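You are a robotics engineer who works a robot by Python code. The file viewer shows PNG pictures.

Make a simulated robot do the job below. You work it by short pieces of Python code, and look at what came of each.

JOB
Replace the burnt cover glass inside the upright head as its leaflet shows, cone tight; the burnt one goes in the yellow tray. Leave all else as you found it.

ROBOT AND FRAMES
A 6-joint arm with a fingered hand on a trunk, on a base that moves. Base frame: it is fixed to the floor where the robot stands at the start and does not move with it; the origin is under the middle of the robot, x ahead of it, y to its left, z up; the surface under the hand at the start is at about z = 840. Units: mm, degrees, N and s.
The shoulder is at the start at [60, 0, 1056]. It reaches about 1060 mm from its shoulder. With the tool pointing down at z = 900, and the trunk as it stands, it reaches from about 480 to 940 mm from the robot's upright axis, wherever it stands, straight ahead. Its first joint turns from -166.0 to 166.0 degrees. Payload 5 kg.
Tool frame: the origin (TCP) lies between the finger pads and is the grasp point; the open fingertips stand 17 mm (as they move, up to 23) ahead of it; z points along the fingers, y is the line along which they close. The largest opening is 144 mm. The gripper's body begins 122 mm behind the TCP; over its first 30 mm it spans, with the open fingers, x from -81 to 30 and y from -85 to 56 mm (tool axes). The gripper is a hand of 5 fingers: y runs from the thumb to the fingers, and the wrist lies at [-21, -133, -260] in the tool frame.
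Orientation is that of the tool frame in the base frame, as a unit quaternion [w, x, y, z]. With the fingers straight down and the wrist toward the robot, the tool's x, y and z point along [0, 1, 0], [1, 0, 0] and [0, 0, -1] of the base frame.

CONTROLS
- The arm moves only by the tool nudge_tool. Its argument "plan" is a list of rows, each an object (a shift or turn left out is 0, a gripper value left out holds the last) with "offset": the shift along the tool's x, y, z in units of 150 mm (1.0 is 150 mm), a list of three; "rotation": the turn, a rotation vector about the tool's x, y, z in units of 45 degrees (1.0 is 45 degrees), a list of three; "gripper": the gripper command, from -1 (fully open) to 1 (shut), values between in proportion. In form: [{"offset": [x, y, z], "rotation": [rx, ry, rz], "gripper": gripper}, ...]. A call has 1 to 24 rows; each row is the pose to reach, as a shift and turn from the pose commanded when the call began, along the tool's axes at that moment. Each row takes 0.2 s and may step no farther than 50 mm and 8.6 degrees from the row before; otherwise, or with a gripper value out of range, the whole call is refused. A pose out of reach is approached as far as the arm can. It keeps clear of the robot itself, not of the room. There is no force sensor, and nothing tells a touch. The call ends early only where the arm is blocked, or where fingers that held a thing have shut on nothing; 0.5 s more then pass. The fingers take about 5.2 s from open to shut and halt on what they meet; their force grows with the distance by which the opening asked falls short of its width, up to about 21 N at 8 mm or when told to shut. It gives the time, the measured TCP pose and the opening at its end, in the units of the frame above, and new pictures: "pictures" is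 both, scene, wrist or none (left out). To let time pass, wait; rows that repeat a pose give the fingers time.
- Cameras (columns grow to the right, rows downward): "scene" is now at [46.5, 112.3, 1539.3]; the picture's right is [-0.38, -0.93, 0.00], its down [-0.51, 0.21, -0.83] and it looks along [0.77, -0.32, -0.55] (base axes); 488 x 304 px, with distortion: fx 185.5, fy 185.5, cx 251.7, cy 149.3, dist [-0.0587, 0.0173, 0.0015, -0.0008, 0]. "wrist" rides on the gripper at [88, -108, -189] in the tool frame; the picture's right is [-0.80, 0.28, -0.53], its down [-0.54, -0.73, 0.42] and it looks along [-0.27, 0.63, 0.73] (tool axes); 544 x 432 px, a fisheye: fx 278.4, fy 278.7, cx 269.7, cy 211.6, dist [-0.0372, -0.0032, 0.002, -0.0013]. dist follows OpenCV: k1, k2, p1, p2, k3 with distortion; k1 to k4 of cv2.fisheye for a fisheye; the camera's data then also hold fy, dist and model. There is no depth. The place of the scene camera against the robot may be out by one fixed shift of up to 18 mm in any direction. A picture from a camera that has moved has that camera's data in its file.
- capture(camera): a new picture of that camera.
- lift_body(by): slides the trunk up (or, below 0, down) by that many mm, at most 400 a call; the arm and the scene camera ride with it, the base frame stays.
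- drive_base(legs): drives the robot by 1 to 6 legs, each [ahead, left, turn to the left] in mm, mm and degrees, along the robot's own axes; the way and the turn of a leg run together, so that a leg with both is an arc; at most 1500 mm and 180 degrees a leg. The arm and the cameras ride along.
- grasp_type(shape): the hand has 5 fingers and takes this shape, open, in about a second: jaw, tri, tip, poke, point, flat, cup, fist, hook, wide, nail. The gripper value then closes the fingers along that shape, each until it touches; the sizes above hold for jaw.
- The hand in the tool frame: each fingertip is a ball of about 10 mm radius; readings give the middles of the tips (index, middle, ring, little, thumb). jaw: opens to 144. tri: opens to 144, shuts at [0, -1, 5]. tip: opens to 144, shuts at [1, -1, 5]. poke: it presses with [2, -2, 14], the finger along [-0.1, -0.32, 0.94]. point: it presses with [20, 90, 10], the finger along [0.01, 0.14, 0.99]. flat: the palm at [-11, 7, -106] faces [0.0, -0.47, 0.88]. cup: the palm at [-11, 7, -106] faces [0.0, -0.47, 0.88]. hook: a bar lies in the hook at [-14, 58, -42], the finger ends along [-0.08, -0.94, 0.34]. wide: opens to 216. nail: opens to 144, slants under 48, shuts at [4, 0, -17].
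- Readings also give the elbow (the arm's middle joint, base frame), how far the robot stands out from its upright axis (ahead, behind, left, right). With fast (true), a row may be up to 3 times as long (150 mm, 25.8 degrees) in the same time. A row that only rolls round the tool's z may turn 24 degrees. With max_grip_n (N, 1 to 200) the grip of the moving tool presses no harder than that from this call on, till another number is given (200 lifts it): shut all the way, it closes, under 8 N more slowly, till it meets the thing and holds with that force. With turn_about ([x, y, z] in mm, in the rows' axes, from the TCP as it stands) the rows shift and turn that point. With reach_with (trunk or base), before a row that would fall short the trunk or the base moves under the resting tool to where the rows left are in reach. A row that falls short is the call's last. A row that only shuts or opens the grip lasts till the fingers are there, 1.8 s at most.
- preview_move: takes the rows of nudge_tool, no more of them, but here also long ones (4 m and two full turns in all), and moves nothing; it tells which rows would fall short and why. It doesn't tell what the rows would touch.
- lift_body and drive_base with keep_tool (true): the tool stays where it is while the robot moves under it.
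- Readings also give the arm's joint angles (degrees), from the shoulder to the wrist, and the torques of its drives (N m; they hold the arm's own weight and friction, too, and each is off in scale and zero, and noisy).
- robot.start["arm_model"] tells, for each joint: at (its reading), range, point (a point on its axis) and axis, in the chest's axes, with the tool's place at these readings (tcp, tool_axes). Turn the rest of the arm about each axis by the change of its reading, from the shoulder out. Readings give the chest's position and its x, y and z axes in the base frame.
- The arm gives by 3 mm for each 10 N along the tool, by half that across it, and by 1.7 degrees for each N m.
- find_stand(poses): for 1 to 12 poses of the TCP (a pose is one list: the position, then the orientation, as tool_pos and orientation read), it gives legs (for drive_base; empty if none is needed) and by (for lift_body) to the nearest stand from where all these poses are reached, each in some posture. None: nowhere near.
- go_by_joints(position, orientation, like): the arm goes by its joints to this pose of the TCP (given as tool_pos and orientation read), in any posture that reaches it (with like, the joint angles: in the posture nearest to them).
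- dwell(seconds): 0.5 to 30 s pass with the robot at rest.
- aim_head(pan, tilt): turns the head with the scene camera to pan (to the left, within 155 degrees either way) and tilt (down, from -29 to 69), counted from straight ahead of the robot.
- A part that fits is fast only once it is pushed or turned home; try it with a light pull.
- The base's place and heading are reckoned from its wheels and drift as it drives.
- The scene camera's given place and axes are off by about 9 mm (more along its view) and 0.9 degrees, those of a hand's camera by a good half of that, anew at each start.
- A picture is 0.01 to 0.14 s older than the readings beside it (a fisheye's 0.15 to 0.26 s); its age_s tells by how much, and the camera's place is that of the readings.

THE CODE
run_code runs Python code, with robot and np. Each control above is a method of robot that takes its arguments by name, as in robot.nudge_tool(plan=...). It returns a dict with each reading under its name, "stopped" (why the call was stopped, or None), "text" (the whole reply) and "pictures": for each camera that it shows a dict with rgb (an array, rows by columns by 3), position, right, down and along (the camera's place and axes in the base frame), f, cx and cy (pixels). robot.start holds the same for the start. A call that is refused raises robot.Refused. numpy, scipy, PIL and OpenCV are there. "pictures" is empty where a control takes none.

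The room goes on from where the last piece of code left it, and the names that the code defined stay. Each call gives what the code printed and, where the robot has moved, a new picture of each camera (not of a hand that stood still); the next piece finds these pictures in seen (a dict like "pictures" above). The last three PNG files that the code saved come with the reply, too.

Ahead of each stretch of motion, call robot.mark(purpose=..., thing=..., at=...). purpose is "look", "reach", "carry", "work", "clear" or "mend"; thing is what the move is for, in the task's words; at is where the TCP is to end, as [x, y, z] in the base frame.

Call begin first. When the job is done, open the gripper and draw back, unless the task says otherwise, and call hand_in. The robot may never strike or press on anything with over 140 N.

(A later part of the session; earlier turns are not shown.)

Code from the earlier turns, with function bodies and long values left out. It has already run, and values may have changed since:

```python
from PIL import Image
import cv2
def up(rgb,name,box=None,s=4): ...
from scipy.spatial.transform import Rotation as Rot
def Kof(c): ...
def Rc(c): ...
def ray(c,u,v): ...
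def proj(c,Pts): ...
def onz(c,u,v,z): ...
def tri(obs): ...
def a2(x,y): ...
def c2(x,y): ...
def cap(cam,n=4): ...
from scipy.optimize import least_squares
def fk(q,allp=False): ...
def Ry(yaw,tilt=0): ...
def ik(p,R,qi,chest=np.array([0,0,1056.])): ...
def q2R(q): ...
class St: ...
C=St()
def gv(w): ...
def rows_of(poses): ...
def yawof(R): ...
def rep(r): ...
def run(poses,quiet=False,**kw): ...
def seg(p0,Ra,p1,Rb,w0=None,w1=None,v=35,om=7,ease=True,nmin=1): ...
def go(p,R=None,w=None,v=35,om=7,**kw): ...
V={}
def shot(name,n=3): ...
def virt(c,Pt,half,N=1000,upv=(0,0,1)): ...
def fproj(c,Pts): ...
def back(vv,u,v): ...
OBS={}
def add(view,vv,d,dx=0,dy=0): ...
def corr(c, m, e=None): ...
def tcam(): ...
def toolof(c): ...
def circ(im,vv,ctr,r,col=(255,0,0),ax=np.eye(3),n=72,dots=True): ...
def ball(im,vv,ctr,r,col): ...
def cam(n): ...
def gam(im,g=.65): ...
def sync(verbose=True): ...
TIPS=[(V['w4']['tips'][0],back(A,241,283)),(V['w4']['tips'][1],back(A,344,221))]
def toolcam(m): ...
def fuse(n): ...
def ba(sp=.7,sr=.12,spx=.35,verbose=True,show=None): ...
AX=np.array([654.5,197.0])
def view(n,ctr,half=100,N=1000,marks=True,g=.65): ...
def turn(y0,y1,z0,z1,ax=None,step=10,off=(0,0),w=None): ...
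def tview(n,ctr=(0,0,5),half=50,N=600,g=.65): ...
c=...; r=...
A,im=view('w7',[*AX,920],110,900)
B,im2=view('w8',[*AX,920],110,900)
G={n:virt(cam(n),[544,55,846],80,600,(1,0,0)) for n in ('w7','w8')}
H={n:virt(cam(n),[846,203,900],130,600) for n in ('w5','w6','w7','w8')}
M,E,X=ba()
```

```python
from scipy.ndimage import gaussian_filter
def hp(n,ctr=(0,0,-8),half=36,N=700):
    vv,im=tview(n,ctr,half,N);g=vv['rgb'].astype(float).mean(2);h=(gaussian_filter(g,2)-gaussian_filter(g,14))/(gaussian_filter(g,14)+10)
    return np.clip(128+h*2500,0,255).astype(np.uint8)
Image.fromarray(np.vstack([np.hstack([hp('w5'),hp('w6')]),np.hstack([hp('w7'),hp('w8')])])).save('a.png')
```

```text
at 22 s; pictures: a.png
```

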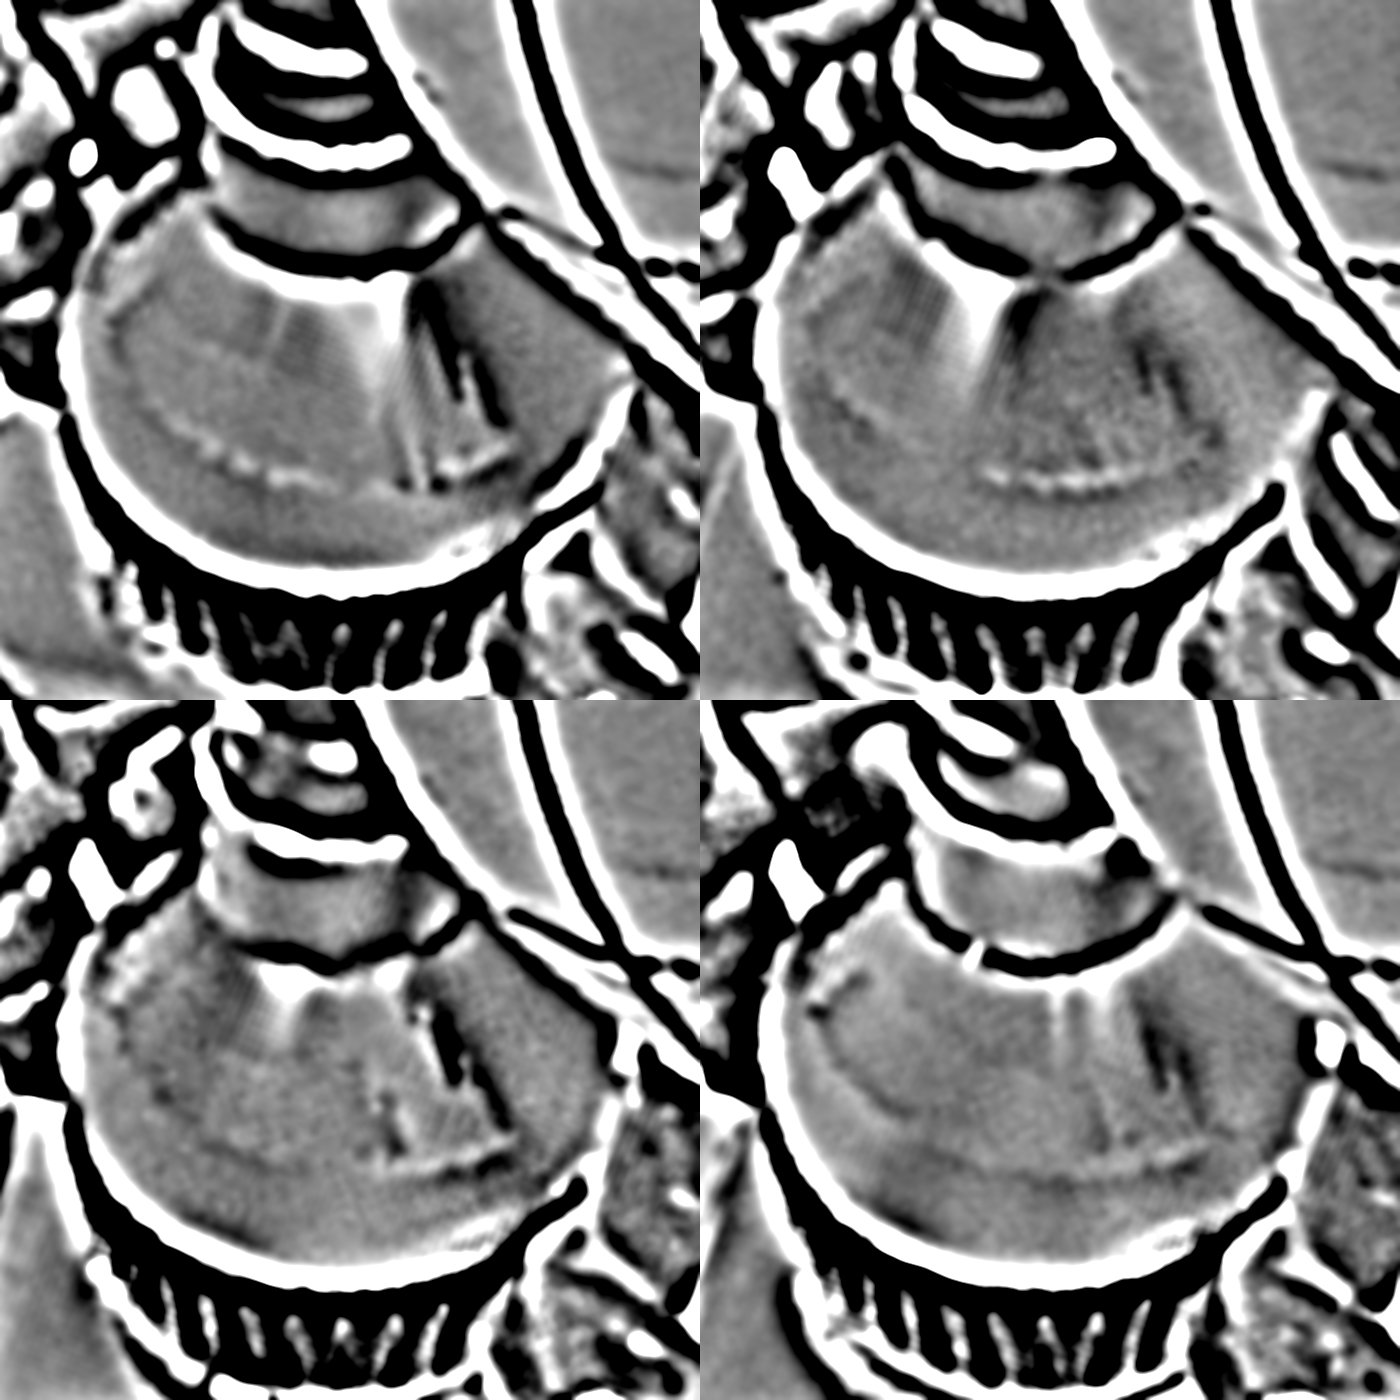

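```python
robot.mark(purpose="reach",thing="cone",at=[*AX,968.5])
r=run([(C.p,C.R,76)]*2)
c=shot('w9',4);print(toolof(c)[0],c['tips'][[0,1,4]])
assert r['width']>70
AX=np.array([655.,196.6])
r=run(turn(125,35,968.2,968.5,step=14))
c=shot('w10',4);print(toolof(c)[0],c['tips'][[0,1,4]])
r=run(turn(35,-95,968.5,969,step=11))
c=shot('w11',4);print(toolof(c)[0],c['tips'][[0,1,4]])
A,im=view('w9',[*AX,920],110,900);B,im2=view('w10',[*AX,920],110,900);Image.fromarray(np.hstack([im,im2])).save('a.png')
D,im=view('w11',[*AX,920],110,900);Image.fromarray(im).save('b.png')
G={n:virt(cam(n),[544,55,846],80,600,(1,0,0)) for n in ('w9','w11')}
H={n:virt(cam(n),[846,203,900],130,600) for n in ('w9','w11')}
Image.fromarray(gam(np.vstack([np.hstack([G['w9']['rgb'],G['w11']['rgb']]),np.hstack([H['w9']['rgb'],H['w11']['rgb']])]))).save('c.png')
```

```text
t 24.3 pos [655.0, 196.5, 968.4] cmd [654.5 197.  968.2] yaw 125.0 roterr [-0.22 -0.07  0.02] w 76.9 stopped None
   q [-8.3, 46.5, 0.0, 54.5, -7.6, 118.7, -158.3] tq [1.76, -33.04, 0.12, -13.81, 2.18, 1.78, -0.17] chest [2.4, 1.6, 1056.1]
[655.47 198.21 967.95] [[ 13.2  48.1   6.2]
 [-11.9  49.3   5.7]
 [  0.1 -50.    5.2]]
t 26.5 pos [655.3, 196.3, 968.5] cmd [655.  196.6 968.5] yaw 35.0 roterr [-0.05  0.15 -0.03] w 77.0 stopped None
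   q [-11.6, 14.7, 0.0, 103.3, 18.9, 35.3, -52.5] tq [0.92, -26.1, -0.04, -15.42, 1.05, -1.28, -0.16] chest [1.1, 0.8, 1055.3]
[655.39 195.94 968.78] [[ 13.2  48.1   6.2]
 [-11.9  49.3   5.7]
 [  0.1 -50.    5.2]]
t 29.7 pos [655.2, 196.2, 968.7] cmd [655.  196.6 969. ] yaw -94.8 roterr [-0.23  0.01  0.19] w 77.0 stopped None
   q [-29.6, 41.4, 0.0, 63.2, -71.3, 120.2, 85.4] tq [2.13, -31.79, -0.05, -13.22, -1.51, -0.3, -0.17] chest [1.5, 1.3, 1055.3]
[654.63 197.49 968.25] [[ 13.2  48.1   6.2]
 [-11.9  49.3   5.7]
 [  0.1 -50.    5.2]]
at 30 s; pictures: scene, wrist, a.png, b.png, c.png
```

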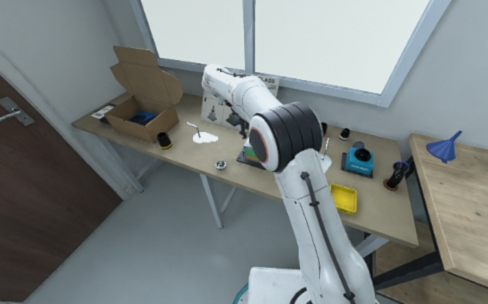

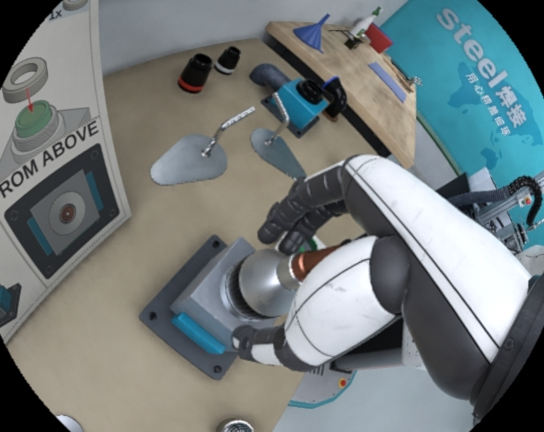

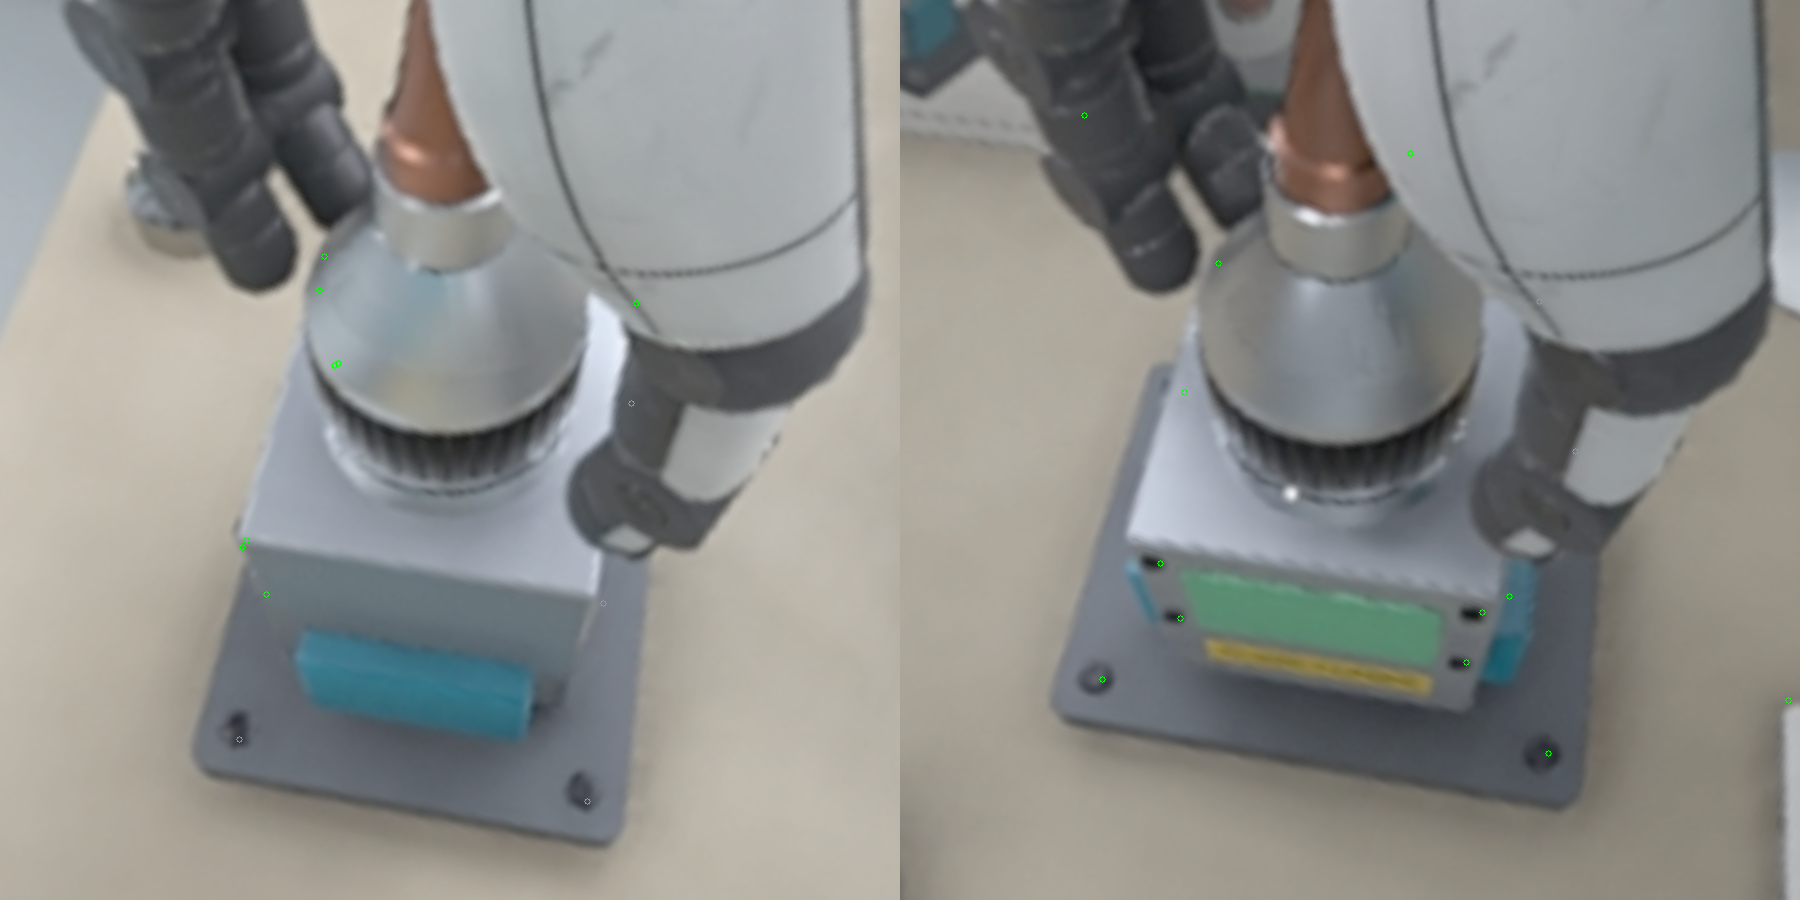

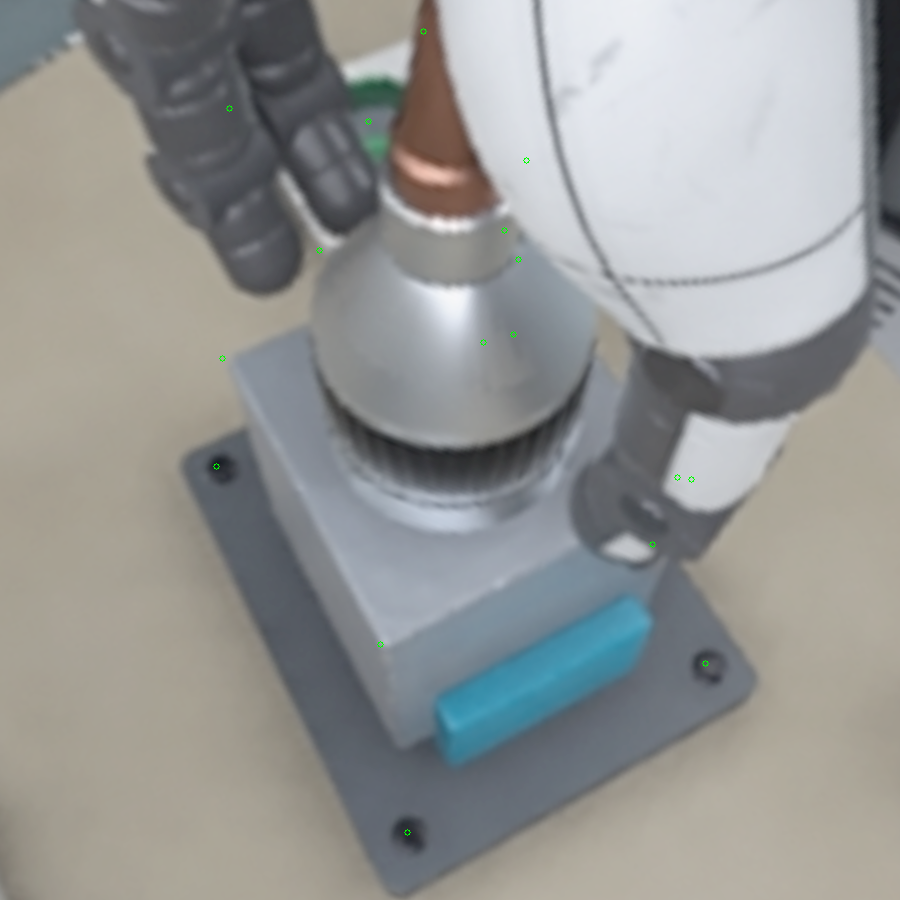

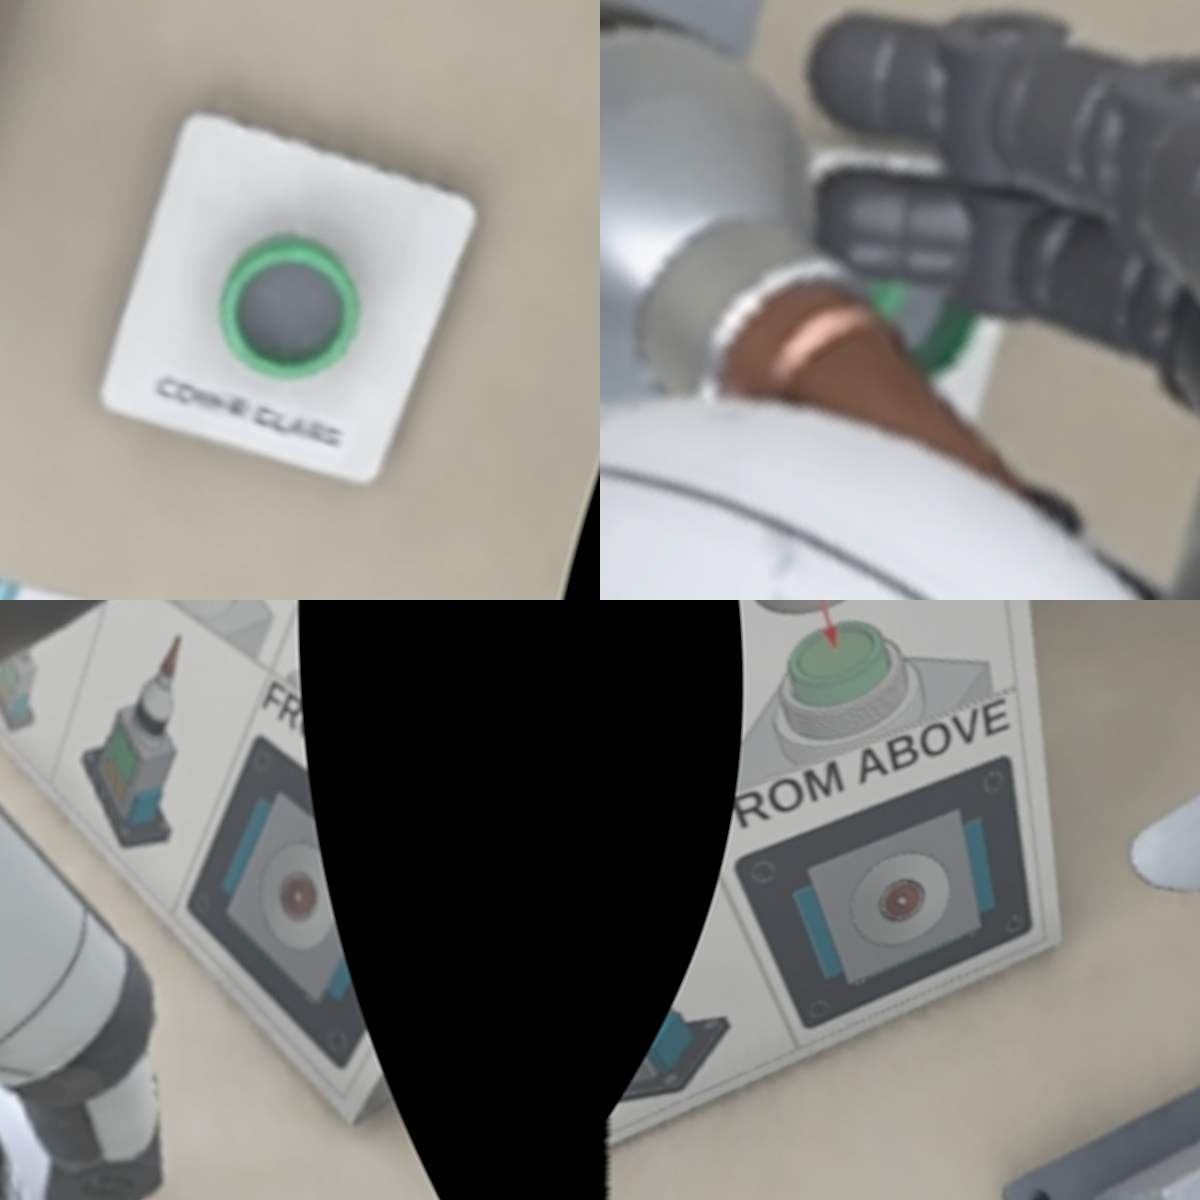

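```python
add('w9',A,dict(tFR=(241,536),tBR=(600,594),bFR=(237,728),bBR=(581,790)))
add('w10',B,dict(tFL=(1127,537),tFR=(1503,598),bFL=(1095,678),bFR=(1541,754),s3=(1153,562),s4=(1173,616),s1=(1472,613),s2=(1458,663)),900)
add('w11',D,dict(tBR=(228,360),tBL=(389,646),bBR=(221,467),bBL=(409,832),bFL=(708,665)))
add('w9',G['w9'],dict(pBL=(189,108),pBR=(480,204),pFR=(375,487),pFL=(96,404),gl=(290,306)))
add('w9',H['w9'],dict(lc=(298,897),l1=(257,731),l3=(344,1072),l4=(184,909)),0,600)
add('w11',H['w11'],dict(lc=(902,901),l1=(732,861),l2=(1012,753),l3=(1034,932),l4=(806,1032)),600,600)
OBS['l4'].pop('w8')
LOOSE={'w5','w6','w7','w8'}
import inspect
def ba(sp=.6,sr=.1,spx=.35,verbose=True,show=None):
    names=[k for k,o in OBS.items() if len(o)>1];vs=sorted({n for k in names for n in OBS[k]})
    X0=np.array([X[k] if k in X else tri([(V[n],*uv) for n,uv in OBS[k].items()])[0] for k in names])
    t,Rt=tcam();c0=dict(V['w0']);c0['position']=t;c0['right'],c0['down'],c0['along']=Rt.T
    E2=np.array([np.r_[V[n]['tp']+V[n]['tR']@t-V[n]['position'],np.degrees(Rot.from_matrix(V[n]['tR']@Rt@Rc(V[n]).T).as_rotvec())] for n in vs])*.5
    SP=np.array([[5 if n in LOOSE else sp] for n in vs]);SR=np.array([[2 if n in LOOSE else sr] for n in vs])
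    II={n:[i for i,k in enumerate(names) if n in OBS[k]] for n in vs};UV={n:np.array([OBS[names[i]][n] for i in II[n]]) for n in vs}
    def res(x,det=False):
        m=x[:6];E=x[6:6+6*len(vs)].reshape(-1,6);X=x[6+6*len(vs):].reshape(-1,3)
        rt=fproj(corr(c0,m),np.array([a for a,b in TIPS]))-np.array([b for a,b in TIPS])
        out=[m[:3]/5,m[3:]/.4,((E-E2)[:,:3]/SP).ravel(),((E-E2)[:,3:]/SR).ravel(),rt.ravel()/1.0];D={'tips':rt}
        for g in 'tbp':
            z=np.array([X[names.index(g+s)][2] for s in('FL','FR','BL','BR')]);out.append((z-z.mean())/.3)
        for j,n in enumerate(vs):
            r=fproj(corr(V[n],m,E[j]),X[II[n]])-UV[n];out.append(r.ravel()/spx)
            if det: D[n]={names[i]:np.round(rr,1).tolist() for i,rr in zip(II[n],r) if np.linalg.norm(rr)>.7},round(float(np.sqrt((r**2).mean())),2)
        return D if det else np.concatenate(out)
    s=least_squares(res,np.r_[M,np.zeros(6*len(vs)),X0.ravel()],loss='soft_l1',f_scale=2)
    cov=np.linalg.inv(s.jac.T@s.jac);sd=np.sqrt(np.diag(cov))
    m=s.x[:6];E=dict(zip(vs,s.x[6:6+6*len(vs)].reshape(-1,6)));Xn=dict(zip(names,s.x[6+6*len(vs):].reshape(-1,3)))
    if verbose:
        print('mount',m,'sd',sd[:6],'in tool',Rt@m[:3]);D=res(s.x,True);print(D['tips'])
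        for j,n in enumerate(vs): print(n,E[n],2*E2[j],D[n])
        for i,k in enumerate(names):
            if show is None or k in show: print(k,Xn[k],sd[6+6*len(vs)+3*i:][:3])
        print(np.mean([Xn[k] for k in('tFL','tFR','tBR','tBL')],0),np.mean([Xn[k] for k in('bFL','bFR','bBR','bBL')],0))
    return m,E,Xn
M,E,X=ba()
def truetool(n):
    c=cam(n);k=toolcam(M);R=Rot.from_matrix(Rc(c)@Rc(k).T).as_matrix();return c['position']-R@k['position'],R
for n in V:
    p,R=truetool(n);print(n,'true-cmd',p-V[n]['cp'],np.degrees(Rot.from_matrix(R@V[n]['cR'].T).as_rotvec()))
```

```text
mount [  1.93 -11.14  -0.08   0.15   0.1   -0.24] sd [0.72 0.69 1.09 0.11 0.1  0.11] in tool [ 4.53  8.58 -5.8 ]
[[ 0.34  1.37]
 [ 0.4  -0.53]]
w0 [-0.52 -0.82 -0.53  0.04  0.02  0.08] [-0.32 -1.24 -1.2   0.    0.02  0.1 ] ({'l2': [0.6, -0.6]}, 0.23)
w1 [ 0.59  0.43  0.02  0.    0.11 -0.04] [ 0.25  0.74  0.17 -0.07  0.19  0.08] ({'tFL': [-0.7, -0.2], 'tFR': [0.2, 0.8], 'tBR': [-0.1, -0.9], 'l4': [0.1, 0.9]}, 0.3)
w10 [-0.01 -0.15 -0.52 -0.   -0.04 -0.  ] [-0.32 -0.19 -0.43  0.08 -0.05  0.07] ({}, 0.16)
w11 [ 0.76 -0.51  1.39  0.    0.01  0.09] [ 0.8  -1.2   0.29 -0.04  0.06 -0.02] ({'tBL': [0.1, -1.0]}, 0.29)
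w2 [ 0.27 -0.46 -1.08  0.11  0.05  0.01] [-0.07 -1.29  1.48  0.    0.15  0.04] ({'tFR': [0.0, -0.7]}, 0.23)
w3 [ 0.28  0.11 -0.21 -0.16  0.09 -0.12] [ 1.13  1.27 -0.39 -0.09  0.04 -0.13] ({}, 0.18)
w4 [-0.87  0.88  2.22 -0.04  0.1   0.09] [-1.04  0.34  1.77  0.05  0.02  0.09] ({'pBR': [0.1, -0.7]}, 0.23)
w5 [-1.85  0.83  0.47 -0.06 -0.26  0.14] [-0.8  -0.02 -0.6   0.03 -0.05 -0.07] ({'l3': [-1.1, -0.6]}, 0.35)
w6 [ 5.47 -2.62  0.16  0.33  0.49 -1.71] [-0.28 -0.91 -0.47  0.13 -0.   -0.01] ({}, 0.19)
w7 [ 2.43  5.69 -1.52 -0.28  0.26 -2.07] [-0.28  0.71 -0.88  0.15 -0.08 -0.14] ({}, 0.13)
w8 [-6.44  0.55 -1.61  0.1  -0.39 -2.04] [-0.32 -0.13 -0.34  0.04  0.05  0.01] ({}, 0.17)
w9 [-0.37 -1.04 -0.15 -0.07  0.02  0.07] [-0.16 -1.52  0.62 -0.07  0.06 -0.01] ({'l3': [-0.0, -0.8]}, 0.27)
tip [ 655.    196.84 1058.26] [0.4  0.4  1.23]
tFL [630.68 248.65 936.8 ] [0.47 0.46 1.28]
tFR [605.03 170.71 936.92] [0.39 0.4  1.27]
tBR [679.77 146.5  936.79] [0.37 0.39 1.27]
bFL [629.22 271.88 853.19] [0.53 0.51 1.37]
bFR [589.76 152.95 853.4 ] [0.43 0.45 1.37]
bBR [680.26 122.5  853.41] [0.42 0.44 1.36]
s1 [605.39 176.24 929.11] [0.57 0.43 1.61]
s2 [605.08 176.54 895.98] [0.57 0.45 1.71]
s3 [628.   244.43 928.68] [0.79 0.54 1.93]
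s4 [627.65 244.43 895.46] [1.67 0.71 4.45]
tBL [705.47 224.16 936.76] [0.45 0.46 1.3 ]
bBL [719.87 241.48 853.42] [0.52 0.52 1.39]
pBL [595.47  80.73 846.72] [0.45 0.48 1.37]
pBR [570.35   5.13 846.76] [0.55 0.6  1.38]
pFR [489.2   31.11 846.76] [0.61 0.67 1.38]
pFL [514.56 107.61 846.8 ] [0.54 0.58 1.38]
gl [544.69  55.27 854.69] [0.52 0.56 1.49]
lc [846.98 203.   900.38] [0.7  0.65 1.41]
l1 [887.99 252.24 943.2 ] [0.87 0.76 1.41]
l2 [850.94 137.87 942.22] [0.73 0.75 1.48]
l3 [804.53 153.14 859.41] [0.61 0.58 1.45]
l4 [843.05 268.15 858.68] [0.77 0.71 1.59]
[655.24 197.51 936.82] [654.78 197.2  853.35]
w0 true-cmd [-0.21  0.49  0.62] [ 0.04 -0.01 -0.02]
w1 true-cmd [0.77 0.17 0.04] [ 0.09  0.08 -0.06]
w2 true-cmd [-0.02  0.8  -0.65] [-0.08  0.21  0.15]
w3 true-cmd [-2.78 -5.39  0.44] [-0.03 -0.43  3.21]
w4 true-cmd [0.09 0.27 1.11] [0.07 0.28 0.25]
w5 true-cmd [-0.59 -0.19 -0.58] [-0.09 -0.21  0.17]
w6 true-cmd [-0.23 -1.17 -1.26] [ 0.13  0.35 -1.35]
w7 true-cmd [ 1.3   0.21 -2.5 ] [-0.5  -0.02 -2.1 ]
w8 true-cmd [ 0.36  1.28 -2.77] [ 0.01 -0.7  -1.88]
w9 true-cmd [ 0.22  0.   -0.55] [-0.22 -0.11  0.1 ]
w10 true-cmd [ 0.56 -0.71 -0.11] [-0.13  0.17 -0.1 ]
w11 true-cmd [0.49 0.25 0.65] [-0.19 -0.04  0.29]
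at 30 s; pictures: none, as the robot has not moved
```

```python
AX=np.array([655.0,197.2])
ims=[]
for n in ('w4','w5','w11','w9','w10','w7'):
    vv=virt(cam(n),[*AX,975],50,600);im=gam(vv['rgb'])
    circ(im,vv,[*AX,974],29,(255,0,0));circ(im,vv,[*AX,937],26,(0,0,255));circ(im,vv,[*AX,1018],12,(0,255,0),n=30)
    ims.append(im)
Image.fromarray(np.vstack([np.hstack(ims[:3]),np.hstack(ims[3:])])).save('a.png')
# unwrap of the skirt facing the camera
def unwrap(n,r=27.5,z0=930,z1=980,s=12,ax=None,half=50):
    ax=AX if ax is None else ax
    c=cam(n);a0=np.arctan2(*(c['position'][:2]-ax)[::-1])
    a=a0+np.radians(np.linspace(-half,half,300));z=np.arange(z1,z0,-1/s)
    aa,zz=np.meshgrid(a,z);pts=np.c_[ax[0]+r*np.cos(aa.ravel()),ax[1]+r*np.sin(aa.ravel()),zz.ravel()]
    uv=fproj(c,pts).astype(np.float32).reshape(len(z),300,2)
    im=gam(cv2.remap(c['rgb'],uv[...,0],uv[...,1],cv2.INTER_CUBIC))
    for k in range(z0,z1,5): im[min(int((z1-k)*s),len(z)-1),:14]=(255,0,0);cv2.putText(im,str(k),(16,int((z1-k)*s)+4),0,.4,(255,0,0))
    return im
Image.fromarray(np.hstack([unwrap(n) for n in ('w5','w6','w7','w8','w9','w11')])).save('b.png')
```

```text
at 30 s; pictures: a.png, b.png
```

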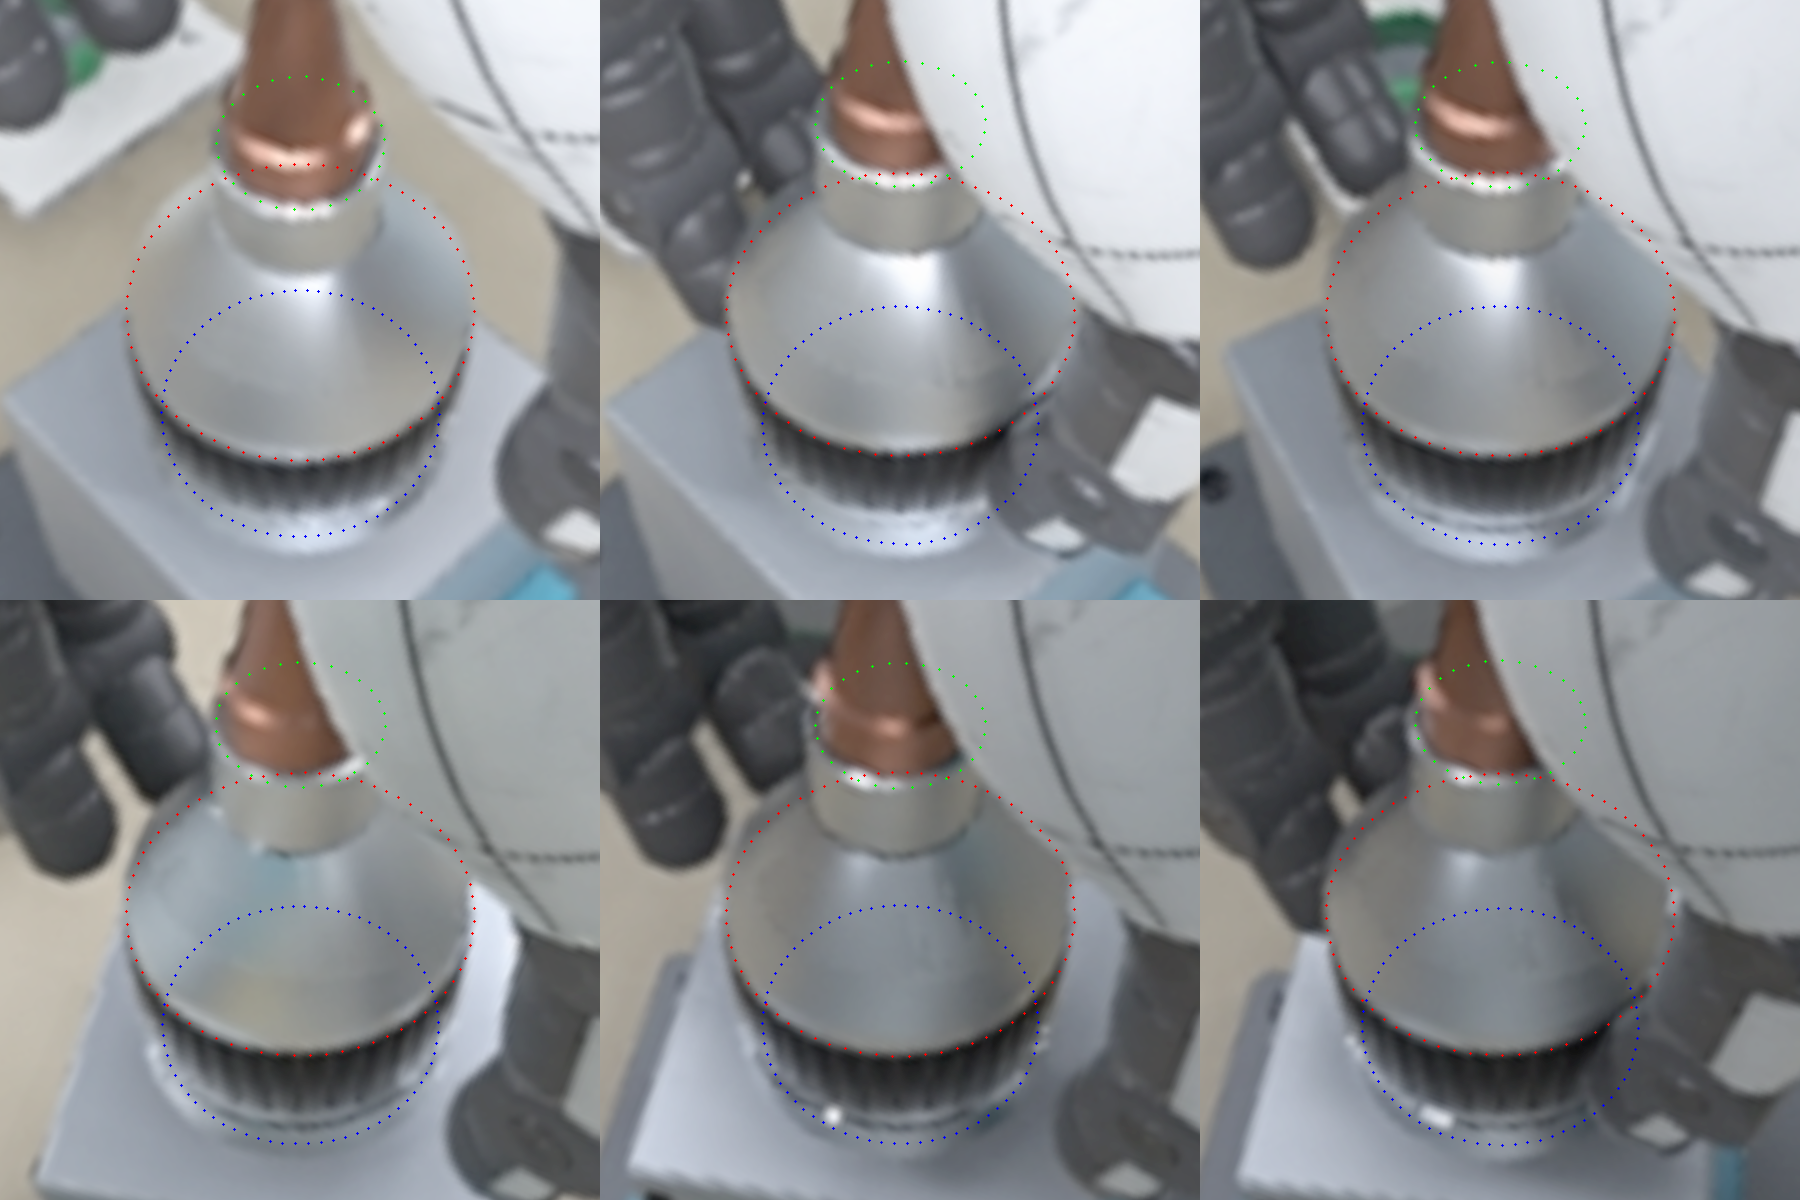

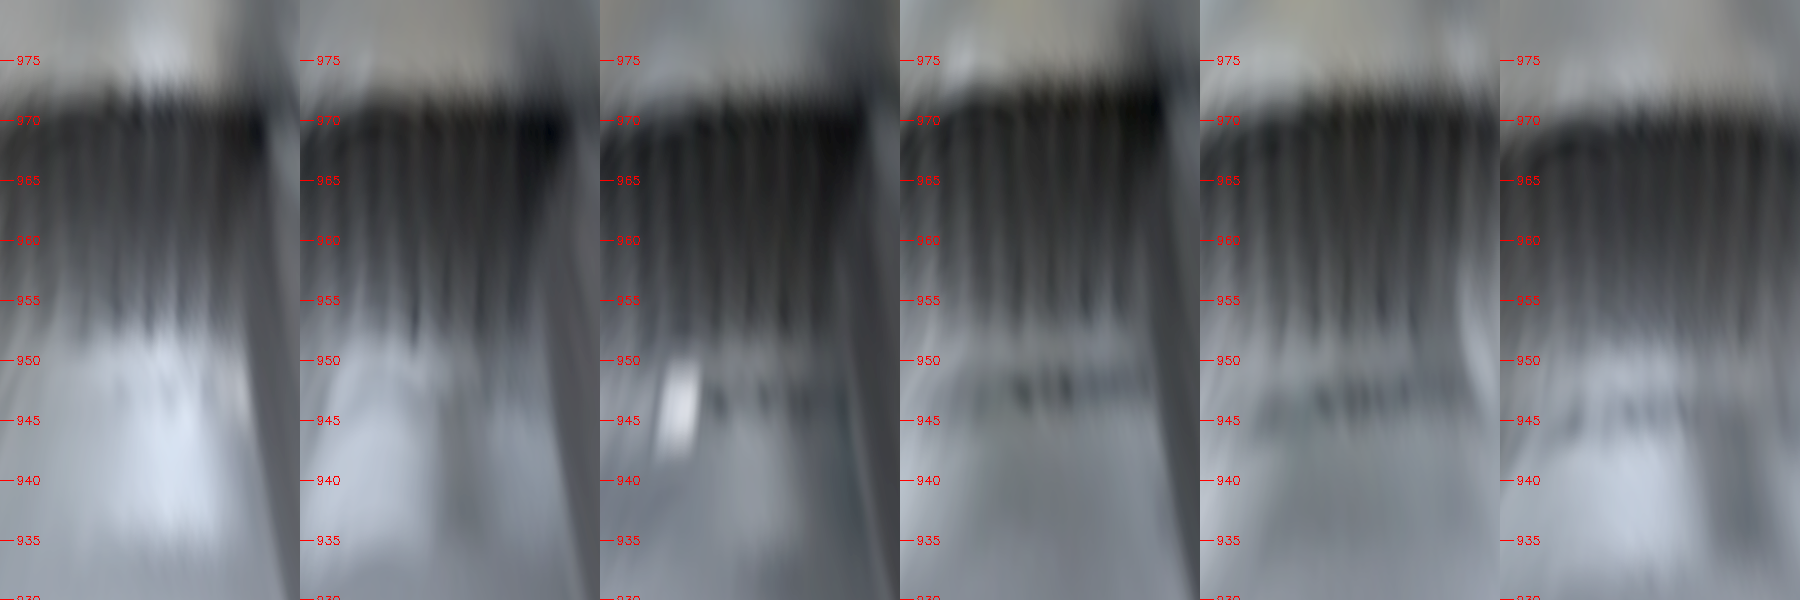

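```python
def pnp_obs(n,d):
    pass
robot.mark(purpose="work",thing="cone",at=[*AX,970])
p=np.array([*AX,967.])
r=run([(p,C.R,None),(p,C.R,0),(p,C.R,0)])
print(np.array(r['fingertips'])[[0,1,4]])
c=shot('w12',4)
r=run(turn(-95,-5,967,970,step=8))
c=shot('w13',4);print(toolof(c)[0],c['tips'][[0,1,4]])
A,im=view('w12',[*AX,920],110,900);B,im2=view('w13',[*AX,920],110,900);Image.fromarray(np.hstack([im,im2])).save('a.png')
Image.fromarray(np.hstack([tview(n,N=800)[1] for n in('w12','w13')])).save('b.png')
```

```text
t 32.0 pos [654.2, 196.3, 966.8] cmd [655.  197.2 967. ] yaw -94.6 roterr [-0.11  0.    0.41] w 46.8 stopped None
   q [-29.5, 41.5, 0.0, 63.3, -71.0, 119.9, 85.5] tq [1.86, -33.48, 0.36, -13.74, -1.49, -0.43, -0.12] chest [1.5, 1.3, 1055.3]
[[ 13.6  31.6   5.9]
 [-13.4  32.1   6. ]
 [ -0.4 -37.3   4.5]]
t 35.0 pos [655.7, 197.9, 966.7] cmd [655.  197.2 970. ] yaw -4.8 roterr [-0.33 -0.15  0.22] w 46.7 stopped None
   q [-22.2, 12.9, 0.0, 105.9, -41.5, 36.4, 40.9] tq [1.63, -27.76, 0.65, -17.72, -0.8, -1.55, -0.34] chest [2.0, 1.9, 1056.2]
[656.3  197.21 967.62] [[ 12.9  33.3   6.2]
 [-12.8  33.3   6.7]
 [ -0.4 -37.3   4.5]]
at 35 s; pictures: scene, wrist, a.png, b.png
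```

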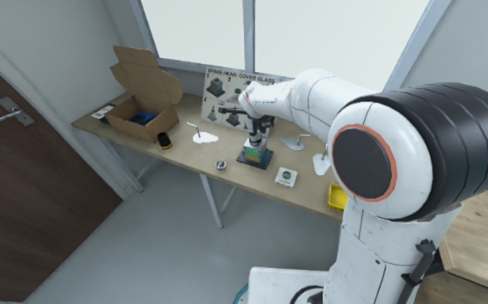

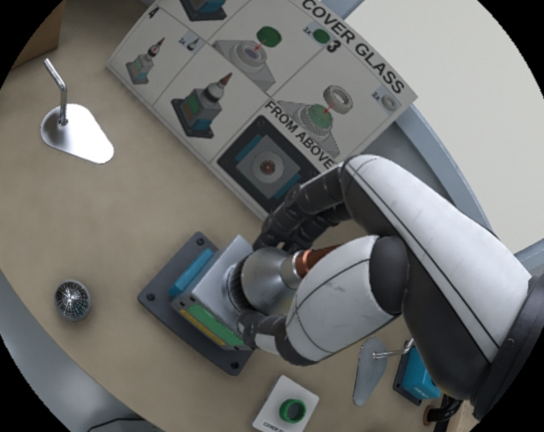

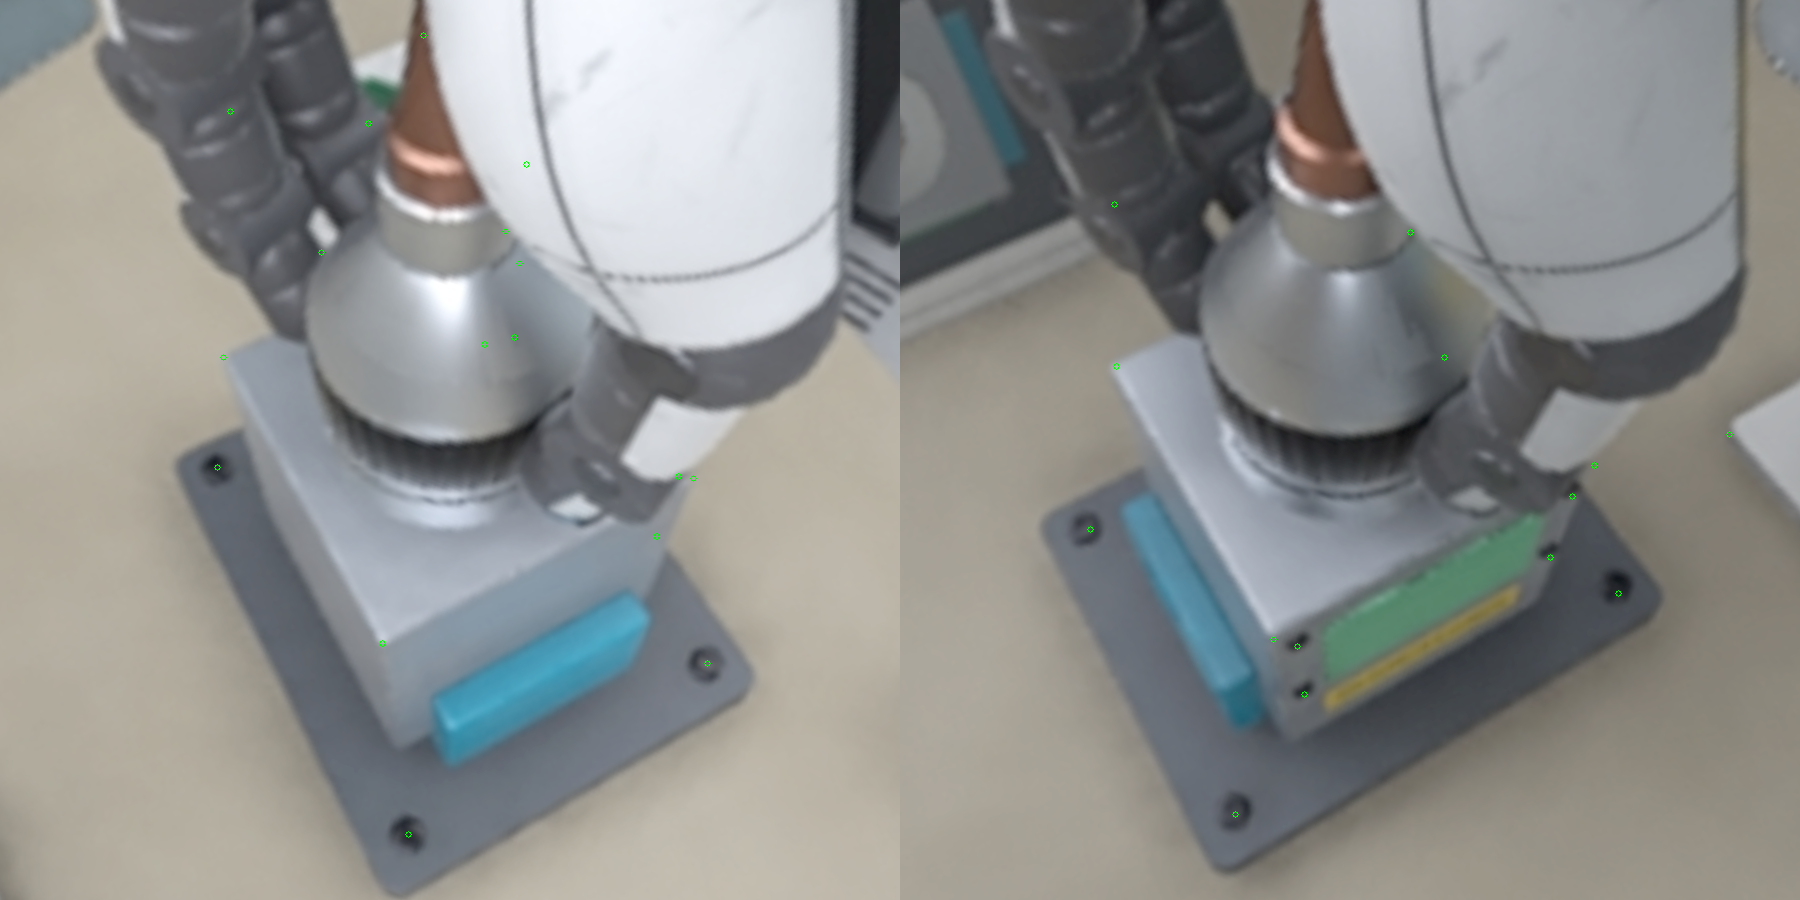

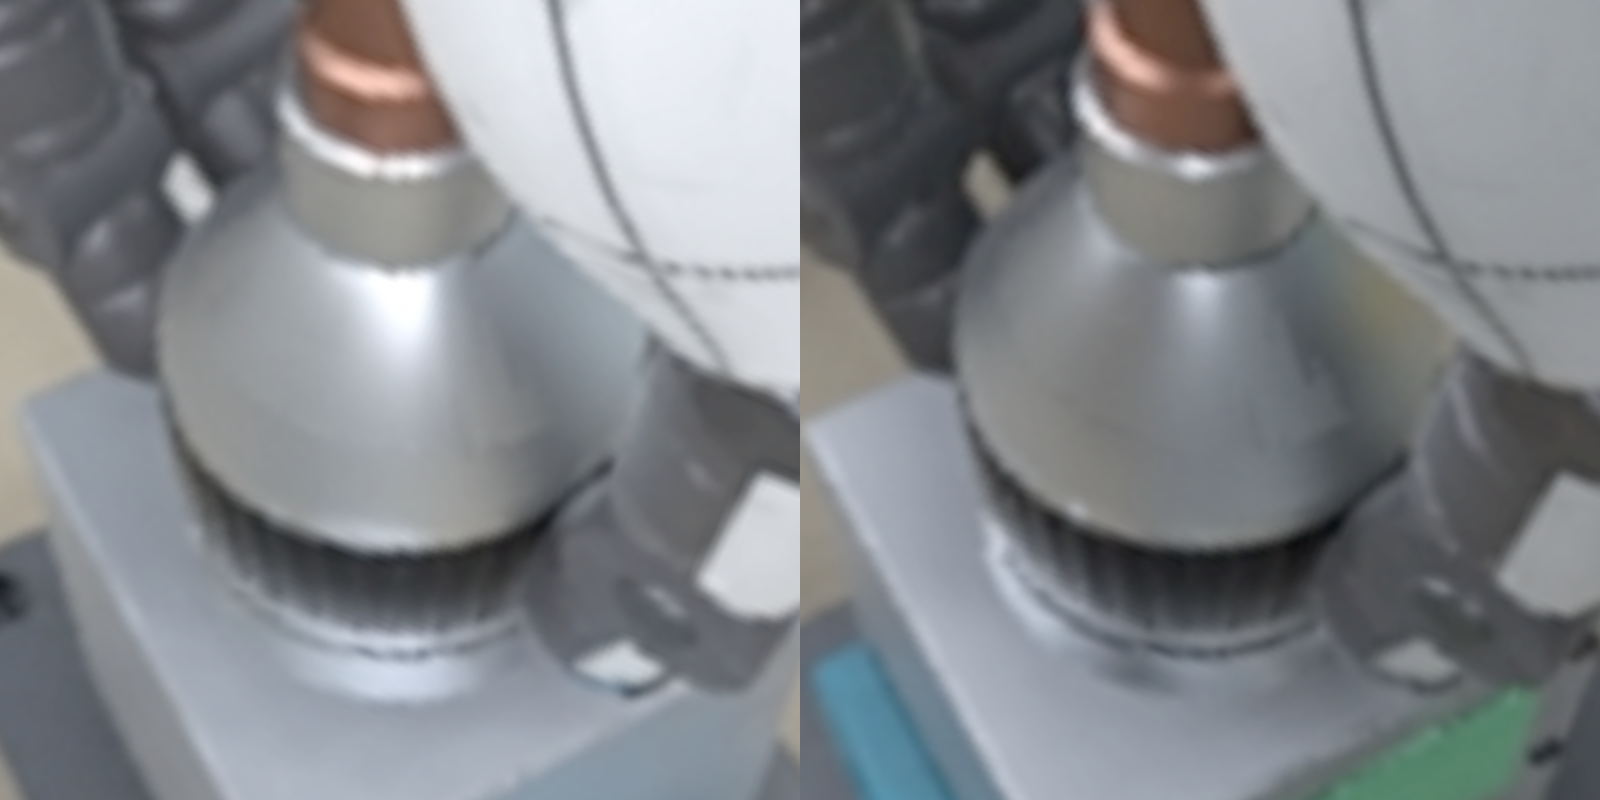

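```python
r=run(turn(-5,60,970,970.3,step=7))
c=shot('w14',4);print(toolof(c)[0],c['tips'][[0,1,4]])
A,im=view('w14',[*AX,920],110,900);Image.fromarray(np.hstack([im,tview('w14',N=900)[1]])).save('a.png')
```

```text
t 37.6 pos [654.2, 198.0, 968.1] cmd [655.  197.2 970.3] yaw 60.1 roterr [ 0.19 -0.17  0.09] w 46.0 stopped None
   q [-7.3, 20.7, 0.0, 95.2, 26.3, 55.0, -91.3] tq [3.07, -30.5, 0.41, -17.9, 1.66, -0.28, -0.31] chest [2.1, 1.9, 1056.3]
[654.65 197.86 966.89] [[ 12.9  33.3   6.2]
 [-12.8  33.3   6.7]
 [ -0.2 -36.8   3.4]]
at 38 s; pictures: scene, wrist, a.png
```

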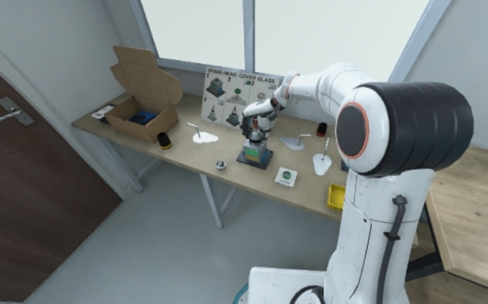

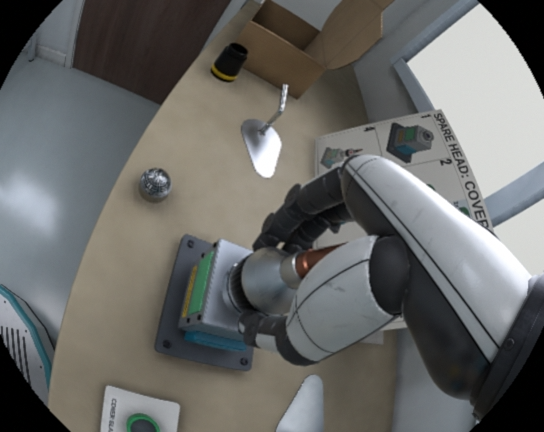

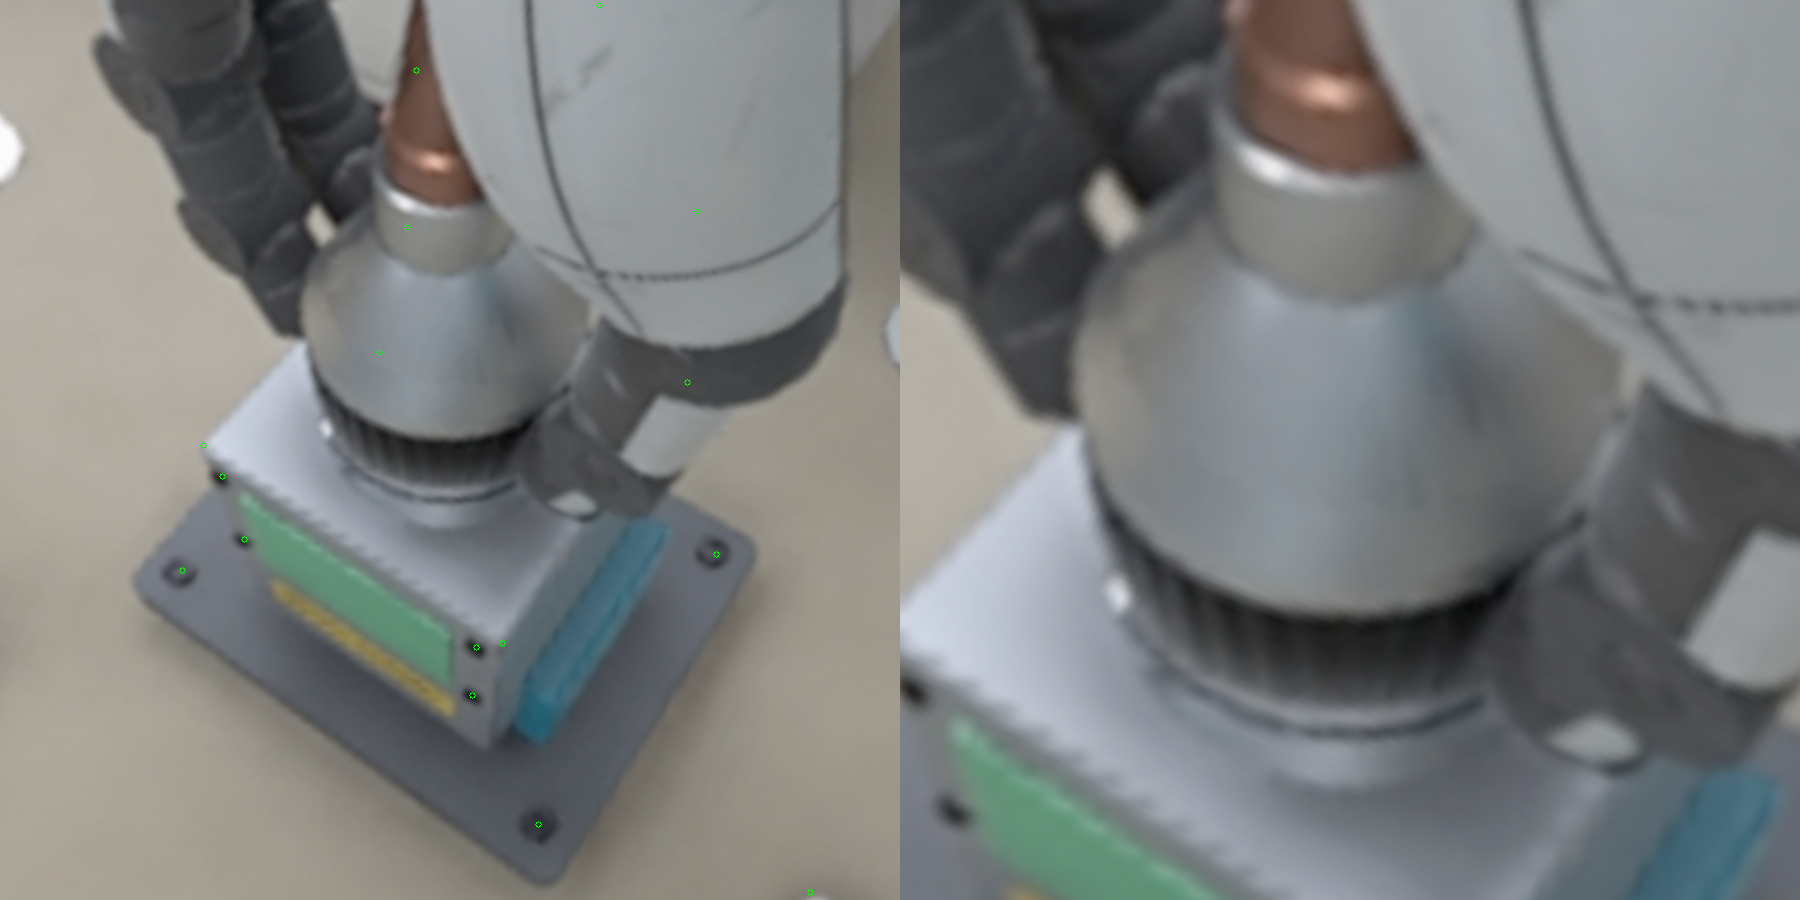

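```python
r=run(turn(60,125,970.3,970.6,step=9))
c=shot('w15',4);print(toolof(c)[0],c['tips'][[0,1,4]])
A,im=view('w15',[*AX,920],110,900);Image.fromarray(np.hstack([im,tview('w15',N=900)[1]])).save('a.png')
```

```text
t 39.7 pos [654.0, 197.7, 968.4] cmd [655.  197.2 970.6] yaw 124.7 roterr [ 0.32 -0.26 -0.34] w 46.0 stopped None
   q [-8.1, 46.2, 0.0, 55.3, -6.8, 118.0, -158.2] tq [2.27, -36.04, 0.11, -15.77, 2.29, 1.25, -0.32] chest [2.0, 1.7, 1056.3]
[655.45 197.39 966.34] [[ 12.9  33.3   6.2]
 [-12.8  33.3   6.7]
 [ -0.7 -37.4   4. ]]
at 40 s; pictures: scene, wrist, a.png
```

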